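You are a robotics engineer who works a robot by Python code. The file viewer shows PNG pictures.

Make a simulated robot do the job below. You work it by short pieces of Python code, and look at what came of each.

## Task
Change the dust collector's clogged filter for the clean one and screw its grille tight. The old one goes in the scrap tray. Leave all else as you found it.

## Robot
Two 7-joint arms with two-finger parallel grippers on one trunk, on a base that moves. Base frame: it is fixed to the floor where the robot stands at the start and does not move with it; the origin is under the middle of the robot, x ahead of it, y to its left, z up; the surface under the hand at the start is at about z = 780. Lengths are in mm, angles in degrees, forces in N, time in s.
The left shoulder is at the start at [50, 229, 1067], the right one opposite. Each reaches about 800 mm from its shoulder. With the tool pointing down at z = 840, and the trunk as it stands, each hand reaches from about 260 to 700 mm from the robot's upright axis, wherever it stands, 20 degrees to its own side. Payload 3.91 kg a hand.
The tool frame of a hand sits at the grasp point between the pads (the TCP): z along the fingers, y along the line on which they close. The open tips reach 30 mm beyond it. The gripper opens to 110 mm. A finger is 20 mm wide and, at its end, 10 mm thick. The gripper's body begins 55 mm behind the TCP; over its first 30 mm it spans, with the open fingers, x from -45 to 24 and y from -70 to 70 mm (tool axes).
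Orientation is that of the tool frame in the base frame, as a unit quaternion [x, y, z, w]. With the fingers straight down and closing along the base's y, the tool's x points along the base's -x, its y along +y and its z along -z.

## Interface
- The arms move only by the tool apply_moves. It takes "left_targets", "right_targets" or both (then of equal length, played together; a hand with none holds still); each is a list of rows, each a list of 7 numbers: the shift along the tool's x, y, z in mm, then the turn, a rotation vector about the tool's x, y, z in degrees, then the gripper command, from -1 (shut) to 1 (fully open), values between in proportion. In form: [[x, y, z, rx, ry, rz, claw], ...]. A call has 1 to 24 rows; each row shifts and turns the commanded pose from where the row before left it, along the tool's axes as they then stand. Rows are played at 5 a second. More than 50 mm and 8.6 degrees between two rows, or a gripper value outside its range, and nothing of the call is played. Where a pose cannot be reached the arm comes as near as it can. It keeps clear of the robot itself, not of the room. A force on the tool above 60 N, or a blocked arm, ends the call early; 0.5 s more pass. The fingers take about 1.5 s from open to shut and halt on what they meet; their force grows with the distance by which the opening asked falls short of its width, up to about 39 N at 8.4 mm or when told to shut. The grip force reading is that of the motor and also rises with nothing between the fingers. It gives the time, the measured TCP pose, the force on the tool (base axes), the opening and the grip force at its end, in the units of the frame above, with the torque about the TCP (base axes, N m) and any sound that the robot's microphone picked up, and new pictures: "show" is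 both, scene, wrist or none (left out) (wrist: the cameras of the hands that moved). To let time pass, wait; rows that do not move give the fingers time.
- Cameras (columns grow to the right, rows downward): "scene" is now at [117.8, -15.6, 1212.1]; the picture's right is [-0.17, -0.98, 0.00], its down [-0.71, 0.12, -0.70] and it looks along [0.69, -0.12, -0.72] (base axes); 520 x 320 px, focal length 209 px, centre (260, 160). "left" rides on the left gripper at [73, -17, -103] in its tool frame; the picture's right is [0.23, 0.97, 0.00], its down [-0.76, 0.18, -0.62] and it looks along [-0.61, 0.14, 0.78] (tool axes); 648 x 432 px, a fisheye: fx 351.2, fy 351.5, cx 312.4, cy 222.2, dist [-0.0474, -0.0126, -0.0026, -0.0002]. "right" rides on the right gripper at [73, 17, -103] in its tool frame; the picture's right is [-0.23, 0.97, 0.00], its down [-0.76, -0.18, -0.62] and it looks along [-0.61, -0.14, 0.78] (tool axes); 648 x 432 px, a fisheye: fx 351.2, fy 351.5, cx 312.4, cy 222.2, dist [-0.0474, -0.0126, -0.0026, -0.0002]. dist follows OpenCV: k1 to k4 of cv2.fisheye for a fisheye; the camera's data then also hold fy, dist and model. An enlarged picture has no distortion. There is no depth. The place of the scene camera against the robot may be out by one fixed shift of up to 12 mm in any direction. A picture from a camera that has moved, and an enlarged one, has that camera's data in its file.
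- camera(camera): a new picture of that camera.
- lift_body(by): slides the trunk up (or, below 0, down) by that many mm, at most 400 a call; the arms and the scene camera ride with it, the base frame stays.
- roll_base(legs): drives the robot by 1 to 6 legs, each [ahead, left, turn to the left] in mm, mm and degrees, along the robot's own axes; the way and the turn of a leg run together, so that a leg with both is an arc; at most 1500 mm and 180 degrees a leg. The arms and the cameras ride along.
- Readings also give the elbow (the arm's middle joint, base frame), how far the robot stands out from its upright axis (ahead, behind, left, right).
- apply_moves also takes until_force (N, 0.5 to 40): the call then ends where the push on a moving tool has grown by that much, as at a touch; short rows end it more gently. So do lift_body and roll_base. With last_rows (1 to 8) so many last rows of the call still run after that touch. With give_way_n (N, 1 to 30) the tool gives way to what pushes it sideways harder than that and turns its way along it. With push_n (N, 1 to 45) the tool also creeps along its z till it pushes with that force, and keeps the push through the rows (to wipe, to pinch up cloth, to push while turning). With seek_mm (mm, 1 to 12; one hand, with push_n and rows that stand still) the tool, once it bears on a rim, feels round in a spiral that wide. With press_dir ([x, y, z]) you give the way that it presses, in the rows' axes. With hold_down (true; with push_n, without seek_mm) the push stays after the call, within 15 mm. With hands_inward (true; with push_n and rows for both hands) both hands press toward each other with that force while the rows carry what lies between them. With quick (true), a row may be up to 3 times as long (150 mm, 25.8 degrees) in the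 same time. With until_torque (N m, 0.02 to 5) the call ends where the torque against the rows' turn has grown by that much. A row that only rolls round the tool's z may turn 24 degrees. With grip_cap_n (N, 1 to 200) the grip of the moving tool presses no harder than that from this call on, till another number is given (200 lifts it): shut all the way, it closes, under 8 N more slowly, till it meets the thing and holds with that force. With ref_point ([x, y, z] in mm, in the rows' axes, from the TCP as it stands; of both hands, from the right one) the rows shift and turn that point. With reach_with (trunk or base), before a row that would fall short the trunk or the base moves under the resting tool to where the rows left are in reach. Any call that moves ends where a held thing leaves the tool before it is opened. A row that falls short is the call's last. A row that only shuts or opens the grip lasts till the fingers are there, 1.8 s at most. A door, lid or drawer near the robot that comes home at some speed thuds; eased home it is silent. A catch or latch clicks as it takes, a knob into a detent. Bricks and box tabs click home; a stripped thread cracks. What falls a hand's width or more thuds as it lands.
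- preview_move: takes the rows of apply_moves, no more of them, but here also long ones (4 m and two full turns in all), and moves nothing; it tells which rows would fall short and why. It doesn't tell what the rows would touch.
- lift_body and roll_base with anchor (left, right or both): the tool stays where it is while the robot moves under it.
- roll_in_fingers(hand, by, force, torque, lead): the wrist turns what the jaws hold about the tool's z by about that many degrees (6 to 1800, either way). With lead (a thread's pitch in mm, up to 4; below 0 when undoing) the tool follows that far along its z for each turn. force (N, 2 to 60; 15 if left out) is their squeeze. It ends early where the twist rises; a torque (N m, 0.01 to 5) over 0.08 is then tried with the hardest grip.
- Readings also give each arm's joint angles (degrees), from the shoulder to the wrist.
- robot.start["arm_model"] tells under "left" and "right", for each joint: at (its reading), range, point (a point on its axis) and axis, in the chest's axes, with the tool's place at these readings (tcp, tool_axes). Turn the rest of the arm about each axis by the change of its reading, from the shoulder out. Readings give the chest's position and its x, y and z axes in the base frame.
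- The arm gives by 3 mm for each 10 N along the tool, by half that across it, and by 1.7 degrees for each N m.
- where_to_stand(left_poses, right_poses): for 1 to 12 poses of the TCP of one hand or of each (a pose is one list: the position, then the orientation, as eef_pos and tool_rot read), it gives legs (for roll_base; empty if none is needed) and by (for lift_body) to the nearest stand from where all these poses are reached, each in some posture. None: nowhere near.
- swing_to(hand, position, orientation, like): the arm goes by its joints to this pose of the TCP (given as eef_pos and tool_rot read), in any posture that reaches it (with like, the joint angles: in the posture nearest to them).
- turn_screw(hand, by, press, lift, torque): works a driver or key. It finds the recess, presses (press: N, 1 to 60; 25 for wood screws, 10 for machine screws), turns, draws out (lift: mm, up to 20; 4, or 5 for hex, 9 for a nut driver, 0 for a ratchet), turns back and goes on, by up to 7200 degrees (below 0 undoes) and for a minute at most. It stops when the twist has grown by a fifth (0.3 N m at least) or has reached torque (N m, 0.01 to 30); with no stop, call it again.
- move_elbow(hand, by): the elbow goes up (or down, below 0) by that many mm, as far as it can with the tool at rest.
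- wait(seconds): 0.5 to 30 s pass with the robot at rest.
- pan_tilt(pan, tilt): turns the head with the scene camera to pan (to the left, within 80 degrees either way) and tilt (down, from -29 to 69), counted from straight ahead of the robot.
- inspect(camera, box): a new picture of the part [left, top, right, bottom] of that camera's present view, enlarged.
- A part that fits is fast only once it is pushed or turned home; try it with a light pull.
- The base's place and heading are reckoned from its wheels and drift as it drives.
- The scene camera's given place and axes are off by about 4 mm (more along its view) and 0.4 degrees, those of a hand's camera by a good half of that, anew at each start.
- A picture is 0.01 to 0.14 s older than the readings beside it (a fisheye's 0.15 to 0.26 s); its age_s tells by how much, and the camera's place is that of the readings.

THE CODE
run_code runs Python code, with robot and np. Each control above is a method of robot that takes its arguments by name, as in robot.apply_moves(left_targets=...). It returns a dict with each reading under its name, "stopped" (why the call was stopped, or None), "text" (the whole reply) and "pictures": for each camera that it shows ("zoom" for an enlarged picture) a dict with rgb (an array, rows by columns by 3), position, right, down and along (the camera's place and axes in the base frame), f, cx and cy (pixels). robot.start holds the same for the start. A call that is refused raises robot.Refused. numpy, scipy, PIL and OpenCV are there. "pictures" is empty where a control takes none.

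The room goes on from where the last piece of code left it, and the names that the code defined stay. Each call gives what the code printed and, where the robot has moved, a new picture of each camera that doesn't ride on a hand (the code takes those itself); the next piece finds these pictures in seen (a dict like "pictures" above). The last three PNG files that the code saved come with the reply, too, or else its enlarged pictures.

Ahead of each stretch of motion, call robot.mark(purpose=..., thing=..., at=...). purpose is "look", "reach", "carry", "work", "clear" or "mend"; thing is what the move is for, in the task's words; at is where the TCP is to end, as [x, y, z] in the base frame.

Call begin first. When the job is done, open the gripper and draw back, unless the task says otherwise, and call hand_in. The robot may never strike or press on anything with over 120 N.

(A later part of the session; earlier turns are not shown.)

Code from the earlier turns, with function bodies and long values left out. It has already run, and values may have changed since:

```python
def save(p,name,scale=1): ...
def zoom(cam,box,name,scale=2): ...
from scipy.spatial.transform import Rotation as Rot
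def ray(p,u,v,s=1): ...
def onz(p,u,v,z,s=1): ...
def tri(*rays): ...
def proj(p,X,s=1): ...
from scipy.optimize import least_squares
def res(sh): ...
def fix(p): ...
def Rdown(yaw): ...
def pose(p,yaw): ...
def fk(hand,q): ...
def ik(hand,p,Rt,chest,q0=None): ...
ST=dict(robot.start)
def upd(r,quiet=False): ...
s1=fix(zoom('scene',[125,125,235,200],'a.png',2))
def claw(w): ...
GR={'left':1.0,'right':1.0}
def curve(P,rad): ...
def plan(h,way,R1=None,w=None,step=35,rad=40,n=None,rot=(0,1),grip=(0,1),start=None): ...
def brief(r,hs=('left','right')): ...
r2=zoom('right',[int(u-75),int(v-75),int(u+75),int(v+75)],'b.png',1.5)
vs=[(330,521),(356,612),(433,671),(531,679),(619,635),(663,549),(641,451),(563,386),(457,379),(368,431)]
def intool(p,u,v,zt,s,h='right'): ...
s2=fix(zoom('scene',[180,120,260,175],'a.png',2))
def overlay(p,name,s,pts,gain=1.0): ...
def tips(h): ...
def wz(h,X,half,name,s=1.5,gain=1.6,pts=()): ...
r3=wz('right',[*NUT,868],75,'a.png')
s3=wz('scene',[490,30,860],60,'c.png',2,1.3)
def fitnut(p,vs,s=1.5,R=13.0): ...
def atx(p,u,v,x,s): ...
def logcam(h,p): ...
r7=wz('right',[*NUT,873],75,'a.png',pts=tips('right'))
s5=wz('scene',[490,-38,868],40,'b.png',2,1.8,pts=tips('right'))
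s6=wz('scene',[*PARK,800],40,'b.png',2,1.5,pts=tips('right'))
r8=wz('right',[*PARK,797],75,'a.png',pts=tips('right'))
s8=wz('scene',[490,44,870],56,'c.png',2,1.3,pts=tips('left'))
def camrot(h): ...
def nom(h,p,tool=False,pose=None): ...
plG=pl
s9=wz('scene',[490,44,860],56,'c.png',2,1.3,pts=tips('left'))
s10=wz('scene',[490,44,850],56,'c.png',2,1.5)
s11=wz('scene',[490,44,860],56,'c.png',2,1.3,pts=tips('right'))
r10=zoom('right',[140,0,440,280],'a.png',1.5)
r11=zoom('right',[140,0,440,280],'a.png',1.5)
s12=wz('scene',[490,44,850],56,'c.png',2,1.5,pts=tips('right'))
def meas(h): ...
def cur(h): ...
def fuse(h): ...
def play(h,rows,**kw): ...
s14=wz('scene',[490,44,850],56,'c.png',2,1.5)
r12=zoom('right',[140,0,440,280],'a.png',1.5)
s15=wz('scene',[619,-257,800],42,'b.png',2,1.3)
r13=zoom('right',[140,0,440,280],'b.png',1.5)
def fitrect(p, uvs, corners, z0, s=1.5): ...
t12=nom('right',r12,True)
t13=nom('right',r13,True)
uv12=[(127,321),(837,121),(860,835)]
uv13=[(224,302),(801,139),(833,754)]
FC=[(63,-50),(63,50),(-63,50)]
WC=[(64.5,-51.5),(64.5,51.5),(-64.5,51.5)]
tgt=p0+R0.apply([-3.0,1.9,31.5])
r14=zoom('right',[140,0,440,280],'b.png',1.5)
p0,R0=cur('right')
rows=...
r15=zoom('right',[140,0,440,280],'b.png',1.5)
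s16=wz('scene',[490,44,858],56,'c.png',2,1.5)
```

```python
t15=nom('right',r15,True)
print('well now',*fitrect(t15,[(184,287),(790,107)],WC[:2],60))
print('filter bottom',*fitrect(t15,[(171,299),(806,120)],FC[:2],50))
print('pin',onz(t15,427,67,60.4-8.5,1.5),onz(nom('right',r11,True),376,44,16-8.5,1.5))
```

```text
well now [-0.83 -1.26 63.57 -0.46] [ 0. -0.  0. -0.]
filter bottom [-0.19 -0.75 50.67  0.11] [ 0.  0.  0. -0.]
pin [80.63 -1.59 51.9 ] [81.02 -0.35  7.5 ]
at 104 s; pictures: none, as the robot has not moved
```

```python
rows=[[-0.5,-0.7,4,0,0,-0.5,-1]]+[[0,0,d,0,0,0,-1] for d in (3,3,3,3,4,5,5,5,4,3,2.5,2.5,2.5,2.5)]
r=play('right',rows,until_force=5)
r16=zoom('right',[140,0,440,280],'b.png',1.5); overlay(r16,'b.png',1.5,[],1.3); logcam('right',r16)
s17=wz('scene',[490,44,850],56,'c.png',2,1.5)
```

```text
t 106.8 stopped: stopped in row 14 (right hand): the force on the tool changed by as much as was asked; the commanded pose now lies on the row's line, as far along as the tool got
  right [489.1  43.6 867.9] yaw,tilt [-90.16  -0.08   0.08] F [-0.7, -0.6, 0.2] M [-0.01, -0.02, 0.0] w 5.0 gf 24.0
  > right joints allow a turn about the tool's z of: [190.0, -150.0]
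  > stopped in row 14 (right hand): the force on the tool changed by as much as was asked; the commanded pose now lies on the row's line, as far along as the tool got
   est [488.76  43.33 867.99] [-90.07  -0.02   0.05]
right cam in tool [  73.89   19.39 -102.43] [-27.17 -34.45  98.96]
at 107 s; pictures: scene, b.png, c.png
```

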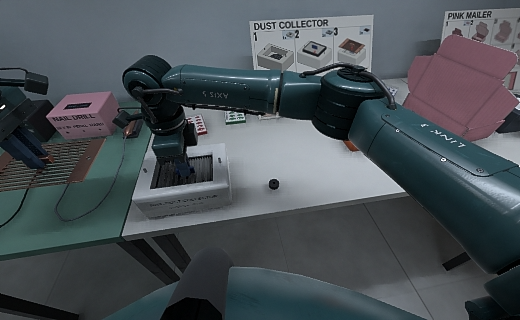

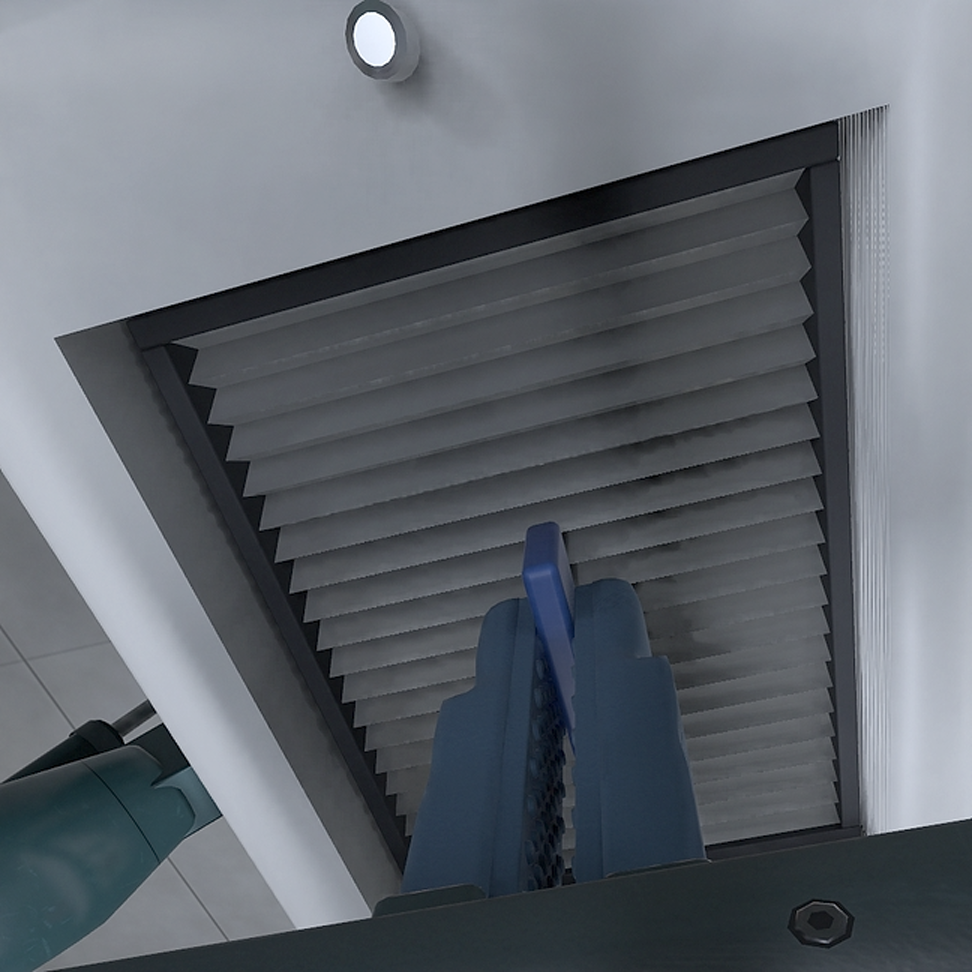

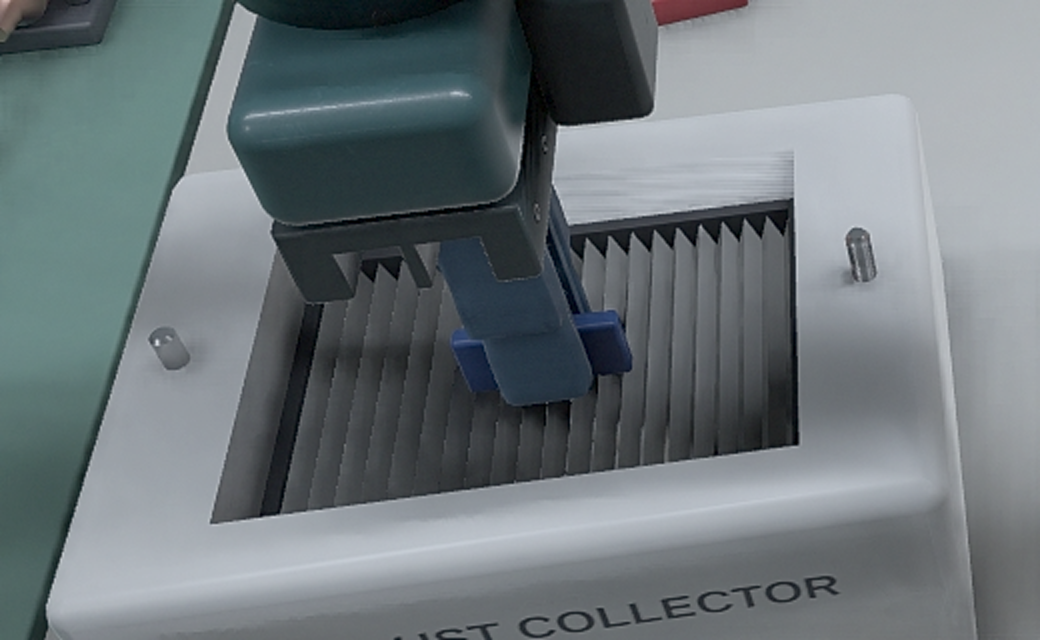

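```python
p0,R0=cur('right')
robot.mark(purpose='clear',thing="clean filter",at=list(p0))
r=play('right',[[0,0,0,0,0,0,claw(22)]])
NP=np.array([454.5,-159.7])
robot.mark(purpose='reach',thing="grille's thumb nut",at=[*NP,848])
rows=plan('right',[[p0[0],p0[1],925],[462,-120,922],[*NP,890],[*NP,848]],Rdown(0),w=42,step=34,rad=25,rot=(0.12,0.9),grip=(0.15,0.8))
print(len(rows),plan.P)
r=play('right',rows)
G=np.array([489.9,46.35])
robot.mark(purpose='carry',thing="grille",at=[*G,887.6])
rows=plan('left',[[*G,932],[*G,909]],Rdown(89.25),step=40,rad=25)
r=play('left',rows)
r17=wz('right',[489.5,-38,868],55,'a.png',gain=1.5); logcam('right',r17)
l7=wz('left',cur('left')[0]+[0,0,-20],95,'b.png',gain=1.2); logcam('left',l7)
s18=wz('scene',[490,44,862],56,'c.png',2,1.4)
```

```text
t 107.3 stopped: None
  right [489.2  43.6 867.8] yaw,tilt [-90.16  -0.08   0.08] F [-0.2, -0.2, -0.7] M [0.02, 0.0, 0.01] w 21.8 gf 0.1
  > left_mean force: [0.21, -0.19, -0.96]
  > right_mean force: [0.16, 0.1, 0.39]
  > right joints allow a turn about the tool's z of: [190.0, -150.0]
   est [488.87  43.4  867.95] [-90.09  -0.04   0.06]
14 [[ 488.85   43.38  880.05]
 [ 488.81   43.36  896.51]
 [ 488.13   39.4   915.84]
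 [ 484.85   19.45  924.53]
 [ 480.78   -5.37  924.11]
 [ 476.48  -31.62  923.62]
 [ 472.06  -58.59  923.13]
 [ 467.64  -85.56  922.63]
 [ 463.31 -111.64  920.35]
 [ 459.31 -134.18  910.23]
 [ 456.2  -150.69  894.73]
 [ 454.72 -158.56  876.48]
 [ 454.5  -159.7   860.11]
 [ 454.5  -159.7   848.  ]]
t 110.5 stopped: None
  right [ 455.3 -160.1  850.1] yaw,tilt [-0.   -0.23 -0.11] F [0.5, -0.8, -0.4] M [-0.01, -0.02, -0.02] w 41.4 gf 0.1
  > right joints allow a turn about the tool's z of: [280.0, -60.0]
   est [ 454.7  -159.8   848.52] [-0.   -0.06 -0.03]
t 112.8 stopped: None
  left [490.4  45.3 909.8] yaw,tilt [89.35 -0.16 -0.  ] F [0.1, 0.2, -1.2] M [-0.01, -0.04, -0.02] w 11.3 gf 24.8
  > left joints allow a turn about the tool's z of: [140.0, -200.0]
   est [490.07  46.   909.27] [89.28 -0.05 -0.  ]
right cam in tool [  71.1    18.45 -103.56] [-27.5  -34.77  98.82]
left cam in tool [  74.1   -16.16 -102.32] [-32.39 -25.9   73.76]
at 113 s; pictures: scene, a.png, b.png, c.png
```

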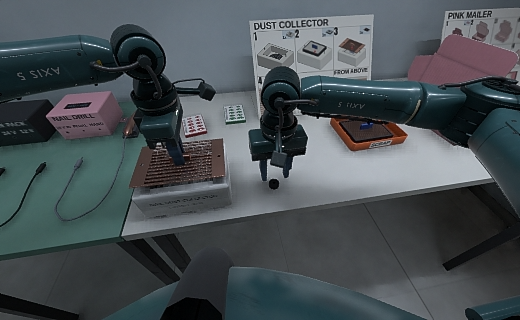

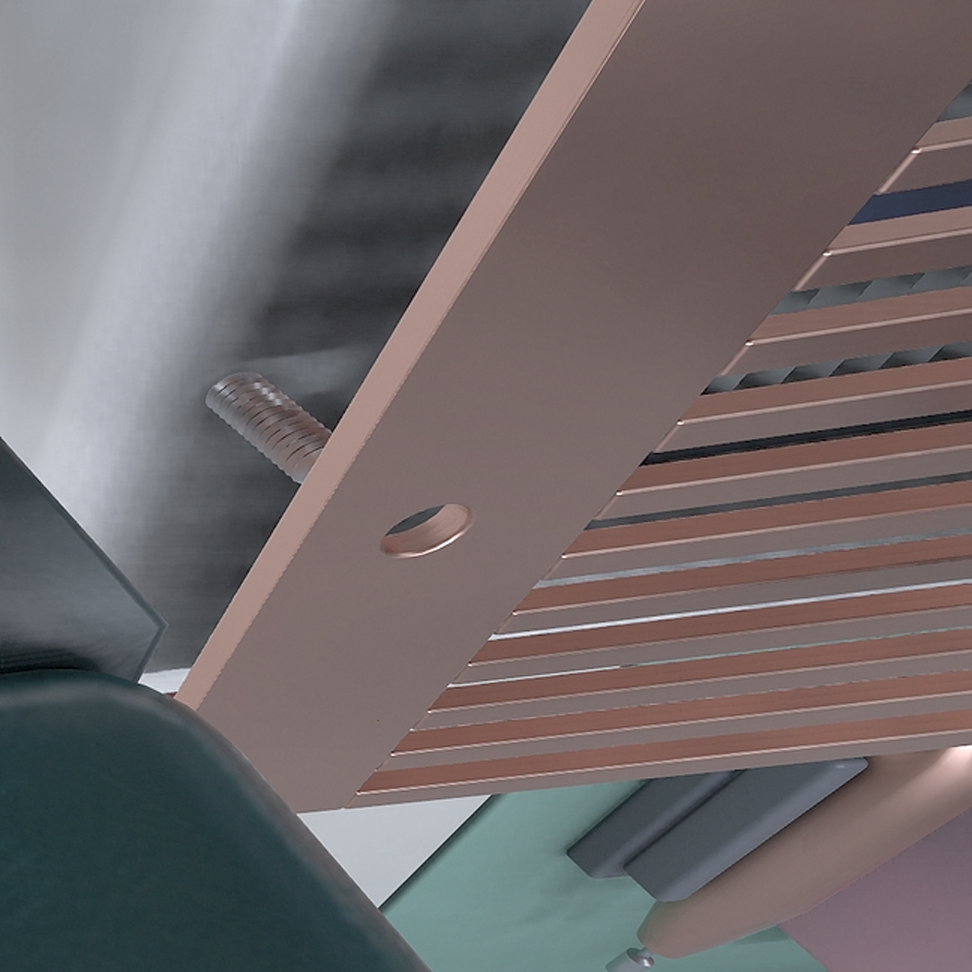

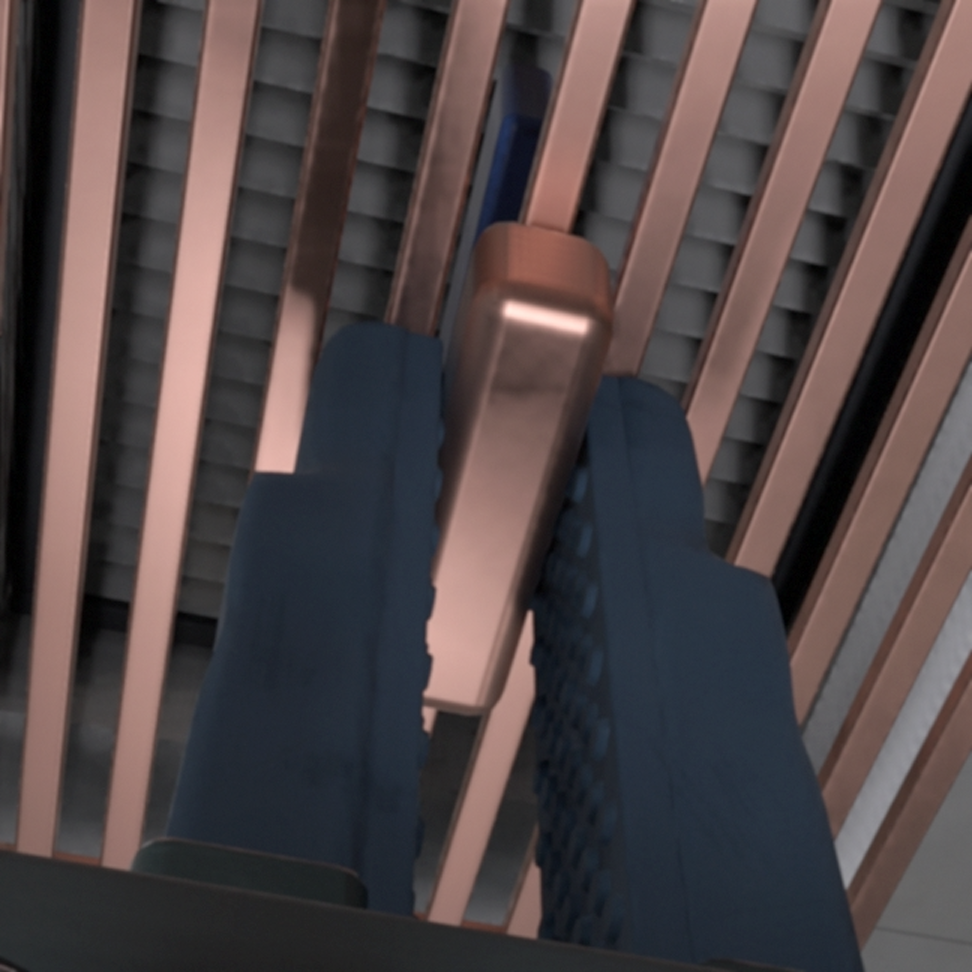

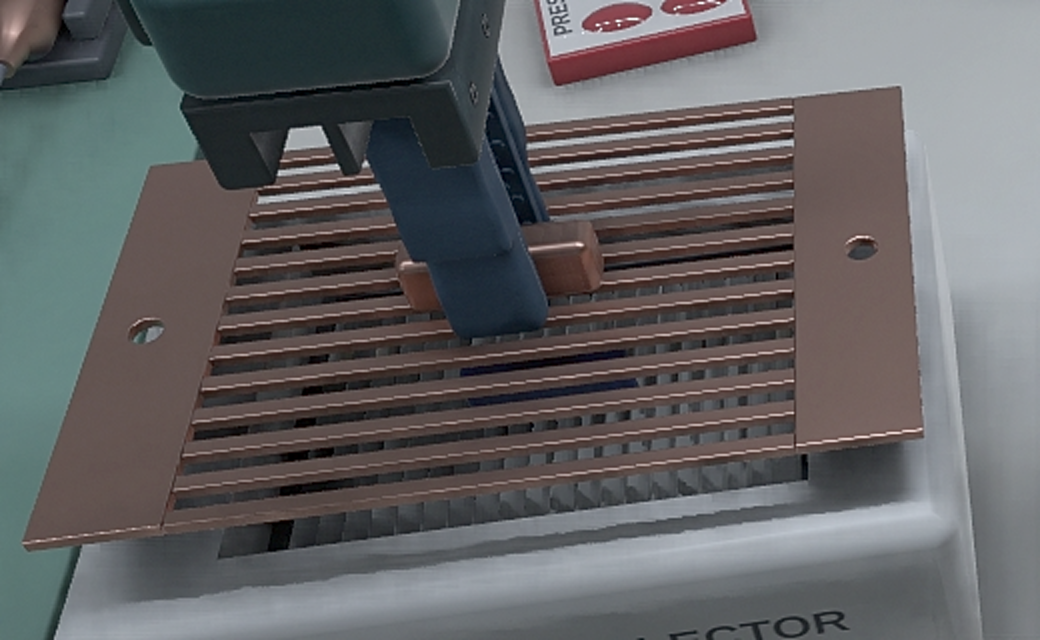

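```python
SS=[s1,s2,s3,s5,s6,s8,s9,s10,s11,s12,s14,s15,s16,s17,s18]
print(np.array([s['position'] for s in SS]).std(0))
SP=np.mean([s['position'] for s in SS],0); SM=Rot.from_matrix([np.array([s['right'],s['down'],s['along']]).T for s in SS]).mean().as_matrix()
def sc(p):
    q=dict(p); q['position']=SP; q['right'],q['down'],q['along']=SM.T; return q
n=nom('right',r17)
stud=tri(ray(sc(s14),865,273,2),ray(n,236,393,1.5)); print('stud base',stud)
hole=tri(ray(sc(s18),862,246.5,2),ray(n,429,530,1.5)); print('hole',hole)
print('pin base',onz(sc(s14),177,361,stud[0][2],2),'left hole',onz(sc(s18),145,330,hole[0][2],2))
zg=stud[0][2]+3
print('seated corners',[onz(sc(s9),*uv,zg,2) for uv in [(62,585),(931,470),(905,131),(181,213)]])
print('now corners',[onz(sc(s18),*uv,hole[0][2],2) for uv in [(23,543),(923,429),(901,86),(150,167)]])
print('stud top',atx(sc(s14),858,236,stud[0][0],2))
```

```text
[0.1  0.07 0.41]
stud base (array([490.29, -38.26, 852.58]), array([0.2, 0.2]))
hole (array([487.75, -38.6 , 877.33]), array([0.18, 0.18]))
pin base [490.05 124.79 852.58] left hole [489.2  124.38 877.33]
seated corners [array([432.83, 138.35, 855.58]), array([431.79, -48.99, 855.58]), array([549.82, -49.48, 855.58]), array([550.39, 136.45, 855.58])]
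now corners [array([430.02, 136.35, 877.33]), array([428.37, -49.54, 877.33]), array([546.27, -50.96, 877.33]), array([547.43, 135.07, 877.33])]
stud top [490.29 -38.38 865.98]
at 113 s; pictures: none, as the robot has not moved
```

```python
print(s14['cx'],s14['cy'],s18['cx'],s18['cy'],s9['cx'],s9['cy'])
l8=zoom('left',[250,0,430,60],'a.png',1.5); overlay(l8,'a.png',1.5,[],1.2)
s19=wz('scene',[489,-38,870],40,'b.png',2,1.5)
s20=wz('scene',[490,125,870],40,'c.png',2,1.5)
```

```text
617.1 125.2 621.7 143.8 621.7 139.1
at 113 s; pictures: a.png, b.png, c.png
```

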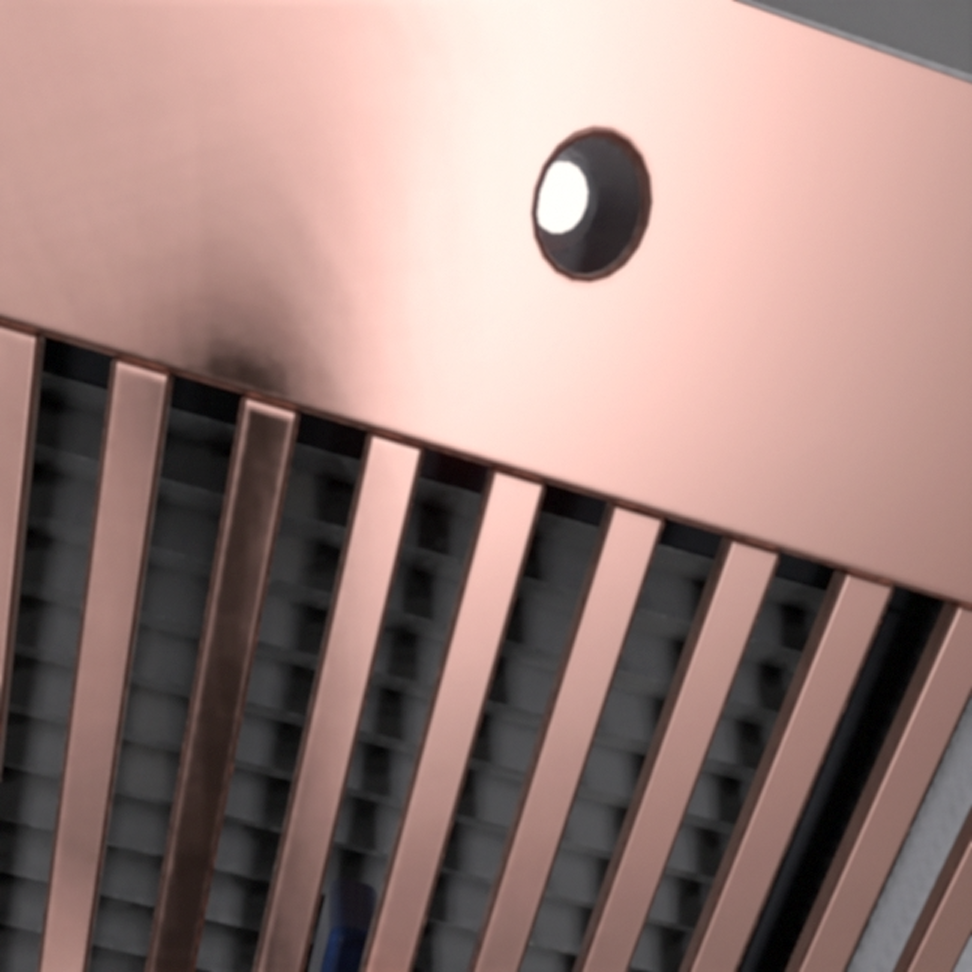

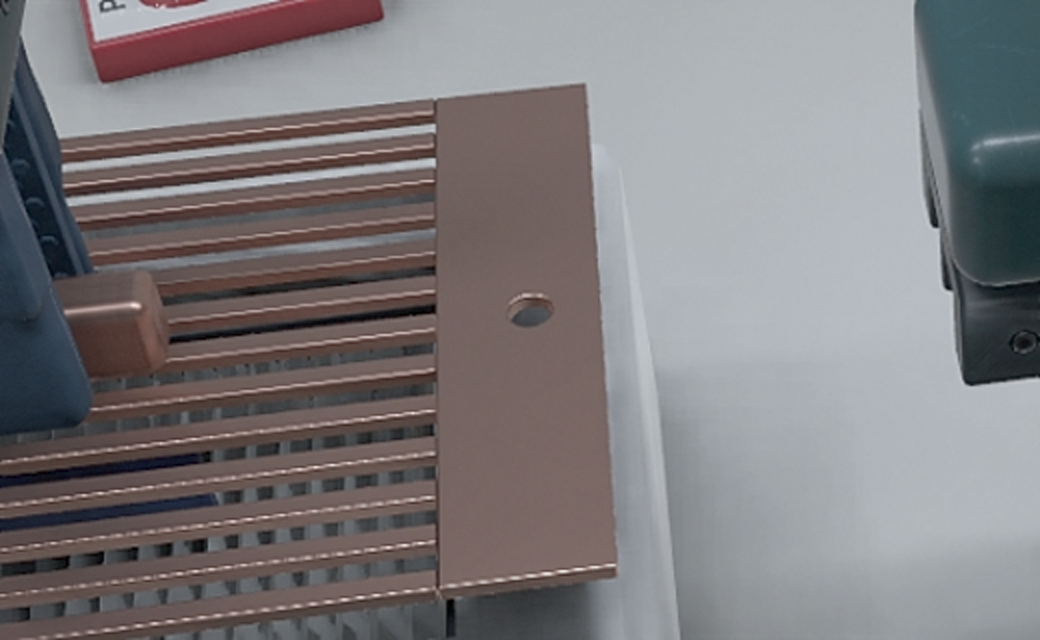

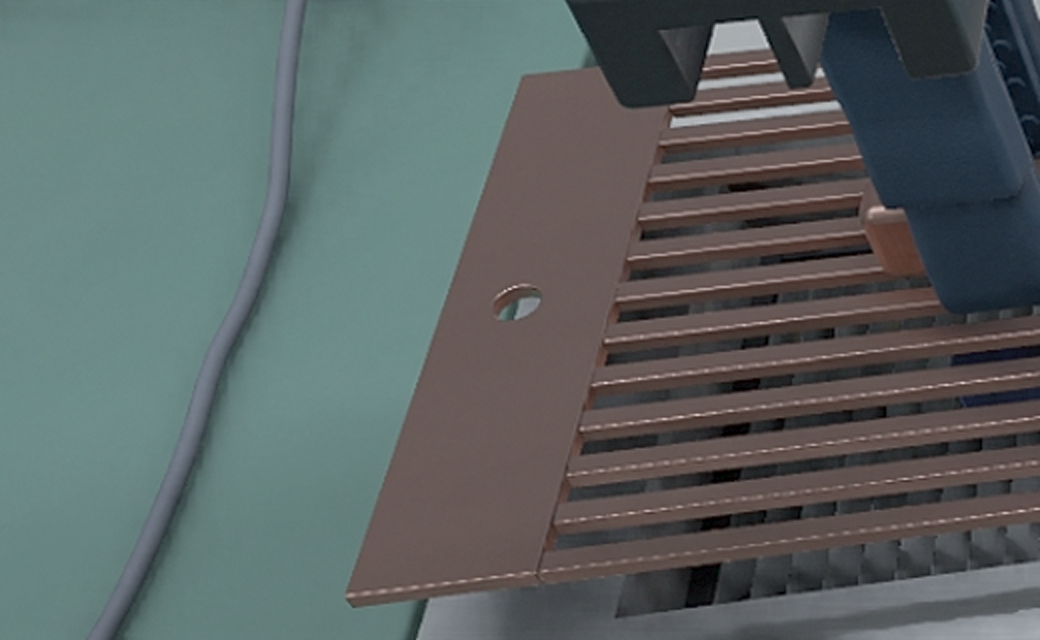

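```python
t8=nom('left',l8,True)
zt=33.0
h=onz(t8,591.5,205,zt,1.5); st=onz(t8,562,198,zt+10.5,1.5); print('hole',h,'stud',st,st-h, 'hole dia',np.linalg.norm(onz(t8,531,205,zt,1.5)-onz(t8,652,205,zt,1.5)))
l9=zoom('left',[150,0,490,300],'a.png',1.5); overlay(l9,'a.png',1.5,[],1.4)
plN=robot.camera(camera='left')['pictures']['left']; overlay(plN,'b.png',2,[],1.2); overlay(plG,'c.png',2,[],1.2)
```

```text
hole [81.24  0.38 33.  ] stud [81.69 -0.57 43.5 ] [ 0.45 -0.95 10.5 ] hole dia 8.31673555098426
at 113 s; pictures: a.png, b.png, c.png
```

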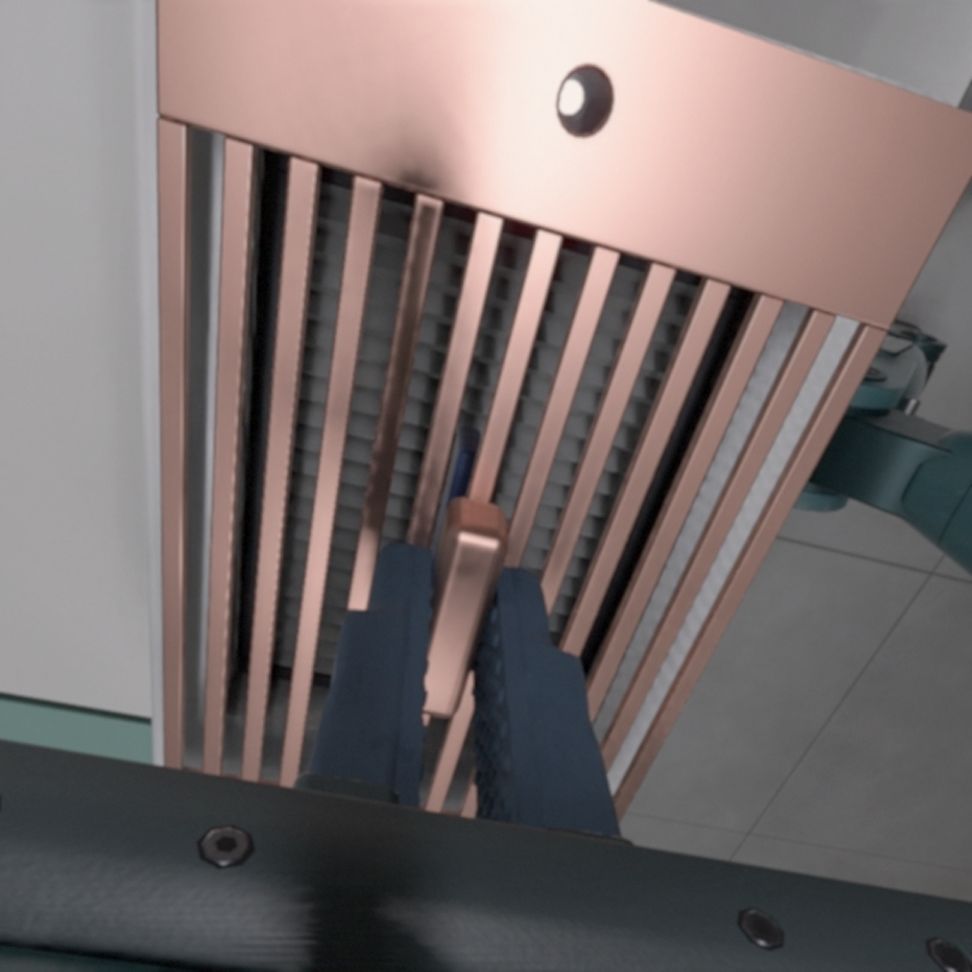

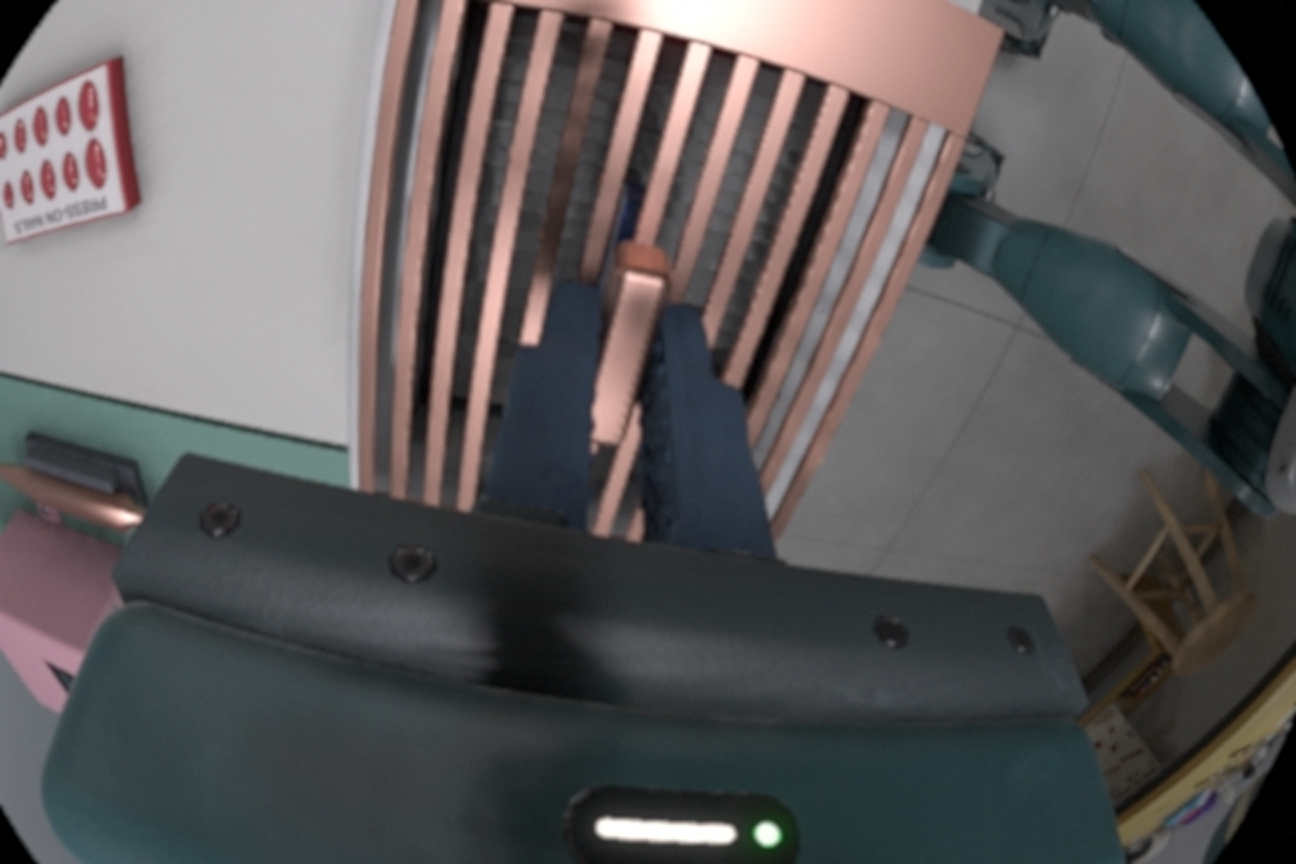

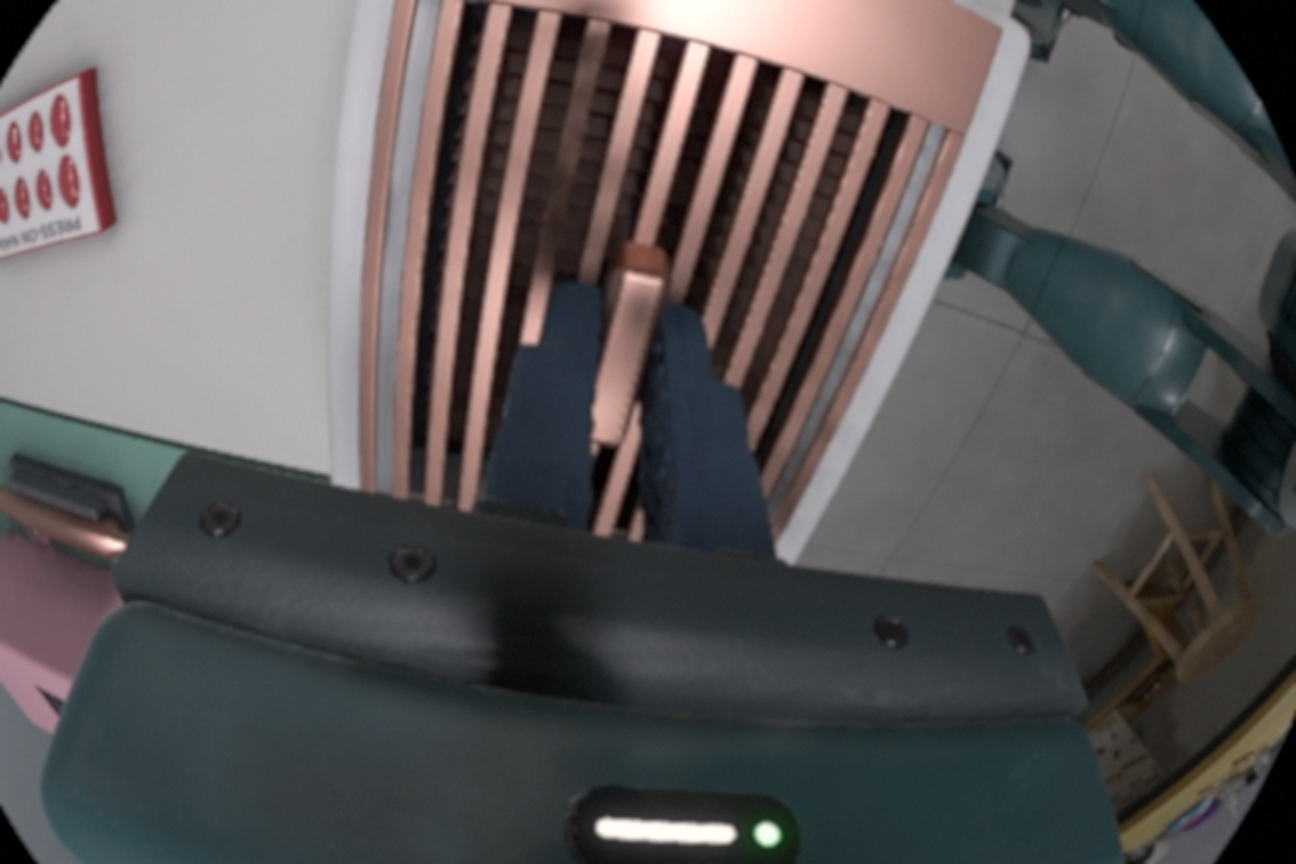

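```python
rows=[[0.3,-0.55,2.5,0,0,-0.35,-1]]+[[0,0,d,0,0,0,-1] for d in (2.5,2.5,2.5,2.5,2.5,2.5,2.5,2,2,2)]
r=play('left',rows,until_force=4)
l10=zoom('left',[250,0,430,60],'a.png',1.5); overlay(l10,'a.png',1.5,[],1.2)
r18=wz('right',[489.5,-38,860],55,'b.png',gain=1.5)
s21=wz('scene',[490,44,860],56,'c.png',2,1.4)
```

```text
t 115.3 stopped: stopped in row 10 (left hand): the force on the tool changed by as much as was asked; the commanded pose now lies on the row's line, as far along as the tool got
  left [490.9  45.8 889. ] yaw,tilt [89.35 -0.16 -0.16] F [0.1, -0.8, 0.4] M [-0.11, -0.09, -0.02] w 11.3 gf 24.2
  > left joints allow a turn about the tool's z of: [140.0, -210.0]
  > stopped in row 10 (left hand): the force on the tool changed by as much as was asked; the commanded pose now lies on the row's line, as far along as the tool got
   est [490.7   45.72 889.05] [89.56 -0.08 -0.04]
at 115 s; pictures: scene, a.png, b.png, c.png
```

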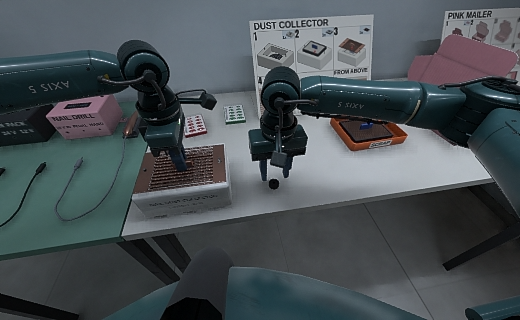

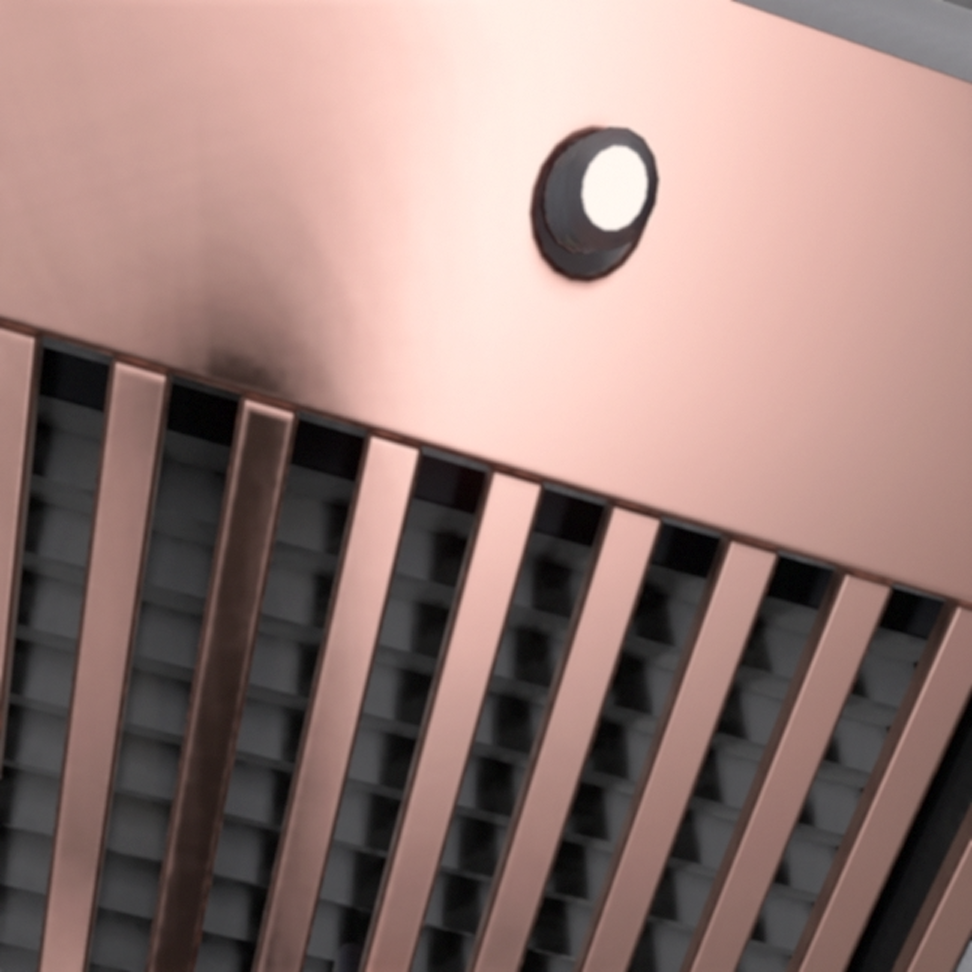

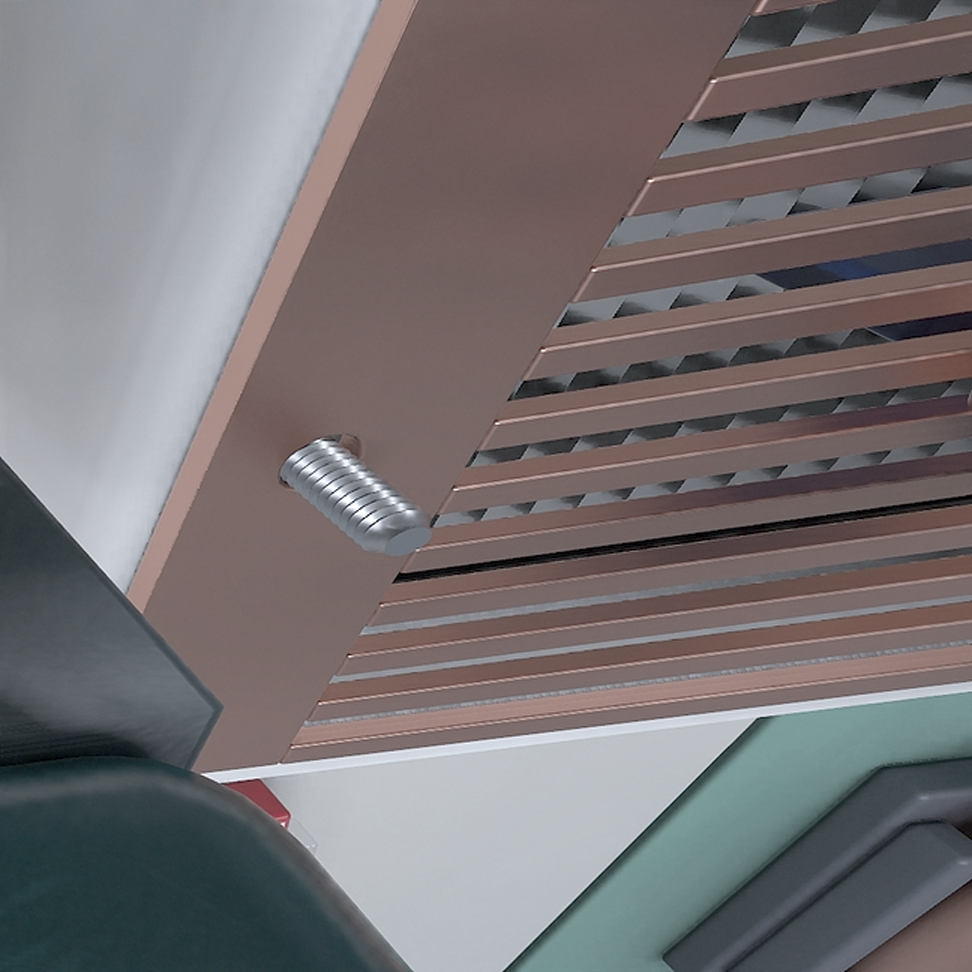

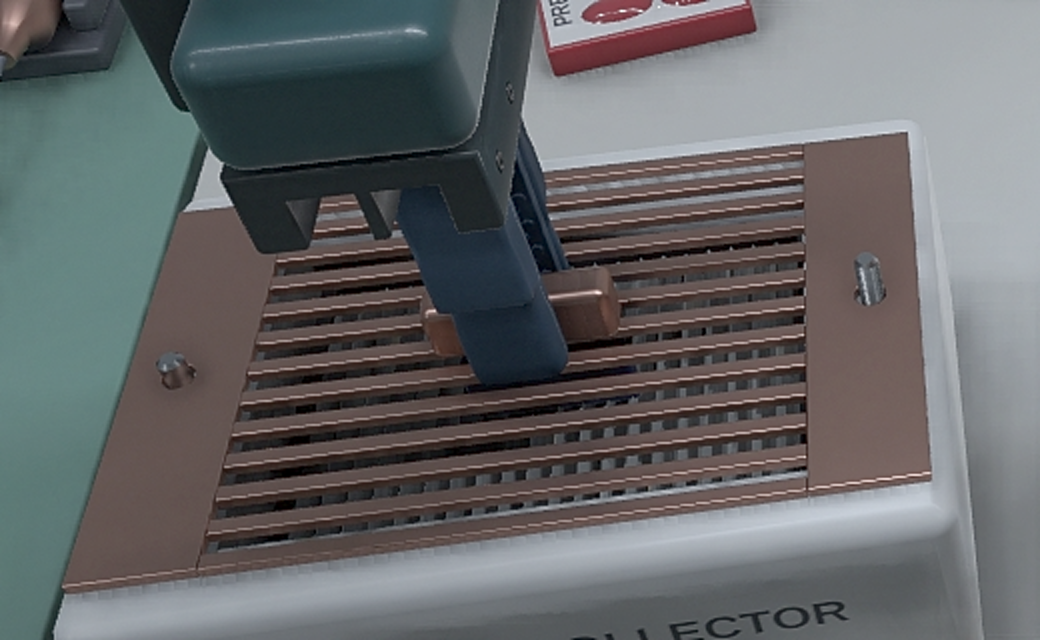

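```python
p0,R0=cur('left')
robot.mark(purpose='clear',thing="grille",at=[480,230,985])
GR['left']=claw(30)
rows=[[0,0,0,0,0,0,claw(30)]]+plan('left',[[p0[0],p0[1],950],[480,230,985]],Rdown(20),w=50,step=34,rad=35,rot=(0.2,1),grip=(0.2,1))
r=play('left',rows)
r19=wz('right',[*NP,796],75,'a.png',gain=2.0); logcam('right',r19)
s22=wz('scene',[490,44,860],56,'c.png',2,1.4)
```

```text
t 118.8 stopped: None
  left [478.  229.6 986.4] yaw,tilt [20.04 -0.11  0.02] F [0.7, 0.1, 0.3] M [-0.03, 0.01, -0.04] w 50.7 gf 0.1
  > left joints allow a turn about the tool's z of: [50.0, -290.0]
   est [479.5  229.9  985.35] [20.01 -0.03  0.  ]
right cam in tool [  70.9    18.55 -103.46] [-27.49 -34.77  98.84]
at 119 s; pictures: scene, a.png, c.png
```

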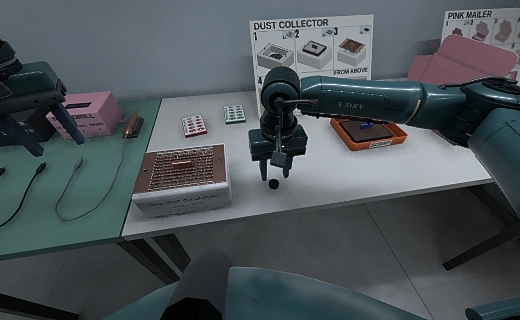

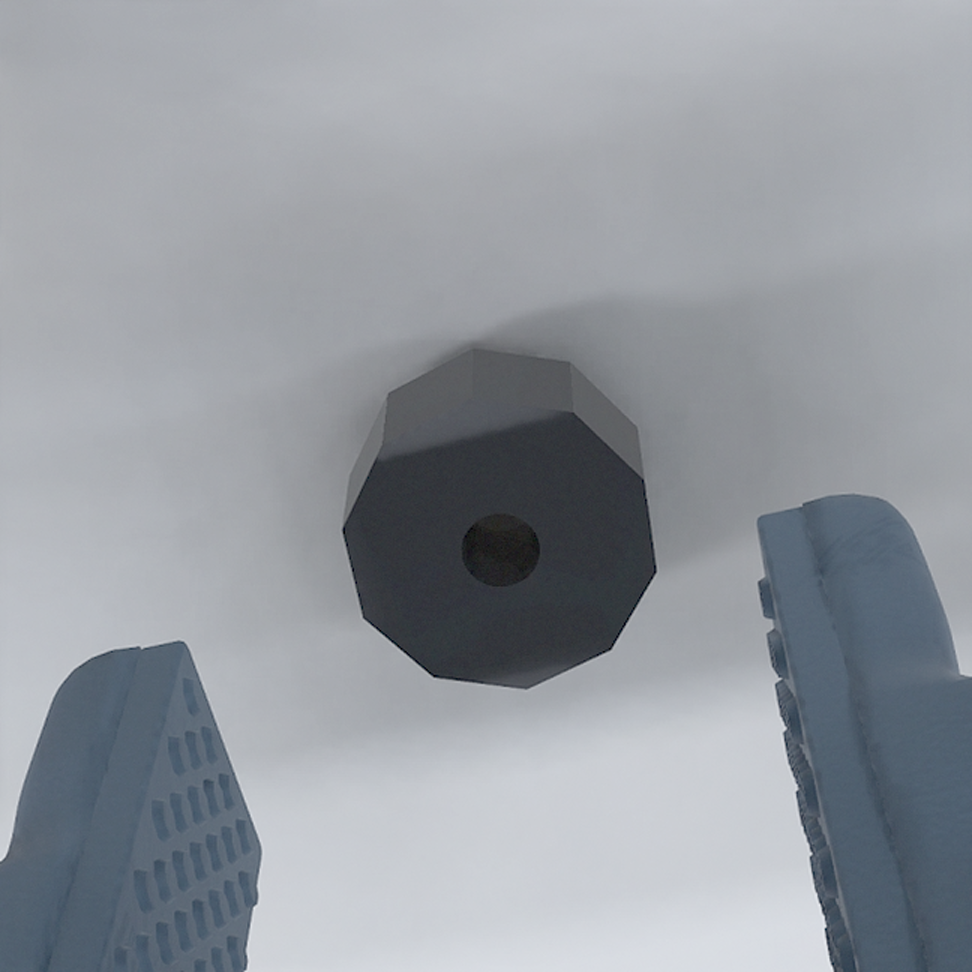

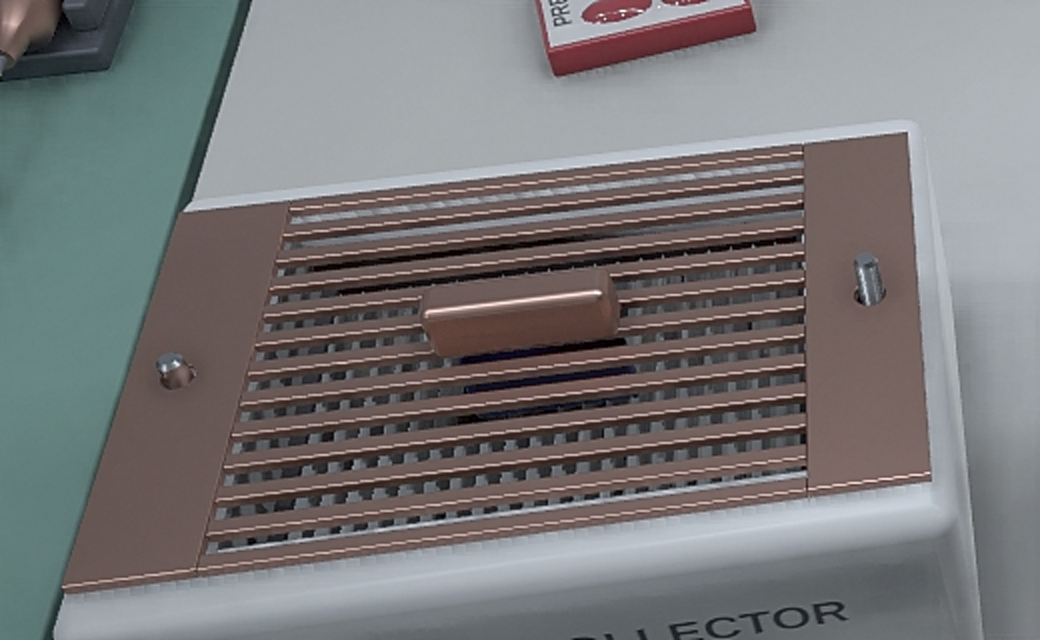

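```python
def nut_tool(p,vs,s=1.5,R=13.0):
    t=nom('right',p,True)
    def f(z):
        V=np.array([onz(t,*uv,z[0],s) for uv in vs]); return np.linalg.norm(V-V.mean(0),axis=1)-R
    z=least_squares(f,[20.]).x[0]; V=np.array([onz(t,*uv,z,s) for uv in vs]); c=V.mean(0)
    return c,np.degrees(np.angle(np.exp(10j*np.arctan2(*(V-c)[:,[1,0]].T)).mean()))/10
c19,a19=nut_tool(r19,[(342,528),(363,618),(434,677),(528,688),(612,649),(657,570),(643,478),(573,411),(471,398),(380,444)])
print(c19,a19)
print('held before',nut_tool(r7,[(297,574),(322,675),(413,743),(529,756),(632,710),(686,615),(671,508),(588,434),(461,419),(348,471)]))
print('parked',onz(nom('right',r8,True),489,476,15.5,1.5))
print('r2',nut_tool(r2,vs))
print('r3',nut_tool(r3,[(289,517),(321,619),(413,683),(527,692),(631,643),(683,548),(661,440),(569,369),(443,361),(335,416)]))
t=nom('right',r19,True); print('tips',[onz(t,*uv,30,1.5) for uv in [(184,641),(757,517),(261,850)]])
print('stud top',tri(ray(sc(s22),866,258,2),ray(nom('right',r18),408,541,1.5)))
```

```text
[ 1.22  0.31 51.33] 3.0530975816919663
held before (array([ 0.94, -0.01, 15.07]), np.float64(2.9743322739404148))
parked [ 0.66  0.02 15.5 ]
r2 (array([ 0.83,  1.  , 43.6 ]), np.float64(0.20635187971325558))
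r3 (array([ 0.76,  0.36, 17.07]), np.float64(0.5145508539686907))
tips [array([  9.32, -21.29,  30.  ]), array([ 9.35, 20.7 , 30.  ]), array([ -9.31, -21.33,  30.  ])]
stud top (array([490.51, -38.22, 867.  ]), array([0.57, 0.57]))
at 119 s; pictures: none, as the robot has not moved
```

```python
p0,R0=cur('right'); tgt=p0+R0.apply([1.1,0.4,34.0])
robot.mark(purpose='reach',thing="grille's thumb nut",at=list(tgt))
rows=plan('right',[tgt],Rdown(-3),w=36,step=11)
r=play('right',rows+[[0,0,0,0,0,0,-1]],grip_cap_n=18)
r20=wz('right',[*NP,796],75,'a.png',gain=2.0)
if 22<ST['right_width']<29:
    robot.mark(purpose='carry',thing="grille's thumb nut",at=[489.3,-37.6,893])
    p0,R0=cur('right')
    rows=plan('right',[[p0[0],p0[1],890],[478,-78,930],[489.3,-37.6,928],[489.3,-37.6,910]],Rdown(0),step=26,rad=25,rot=(0.2,0.8))
    print(plan.P)
    r=play('right',rows)
    r21=wz('right',[489.3,-37.6,875],75,'a.png',gain=2.0); logcam('right',r21)
    s23=wz('scene',[489,-38,875],40,'b.png',2,1.8)
    l11=wz('left',[489,-38,875],40,'c.png',gain=1.6)
```

```text
t 120.7 stopped: None
  right [ 454.3 -158.3  813.5] yaw,tilt [-3.09 -0.11 -0.12] F [0.6, -0.3, 0.6] M [-0.06, 0.0, -0.02] w 26.2 gf 11.1
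  > right joints allow a turn about the tool's z of: [280.0, -60.0]
   est [ 453.8  -159.14  814.27] [-3.02 -0.03 -0.03]
[[ 453.8  -159.14  825.96]
 [ 453.8  -159.14  842.51]
 [ 453.8  -159.14  862.84]
 [ 455.19 -154.47  885.05]
 [ 460.42 -136.94  900.94]
 [ 466.93 -115.12  911.7 ]
 [ 473.31  -93.68  922.05]
 [ 479.5   -72.44  928.22]
 [ 485.01  -52.94  928.54]
 [ 488.87  -39.12  921.41]
 [ 489.3   -37.6   910.  ]]
t 123.4 stopped: None
  right [488.4 -39.1 911.3] yaw,tilt [-0.23 -0.34 -0.  ] F [0.1, 0.2, 0.0] M [0.03, -0.02, -0.01] w 26.3 gf 15.1
  > right joints allow a turn about the tool's z of: [280.0, -60.0]
   est [489.07 -37.97 910.33] [-0.06 -0.09 -0.  ]
right cam in tool [  73.14   16.7  -102.28] [-27.63 -34.8   98.81]
at 123 s; pictures: scene, a.png, b.png, c.png
```

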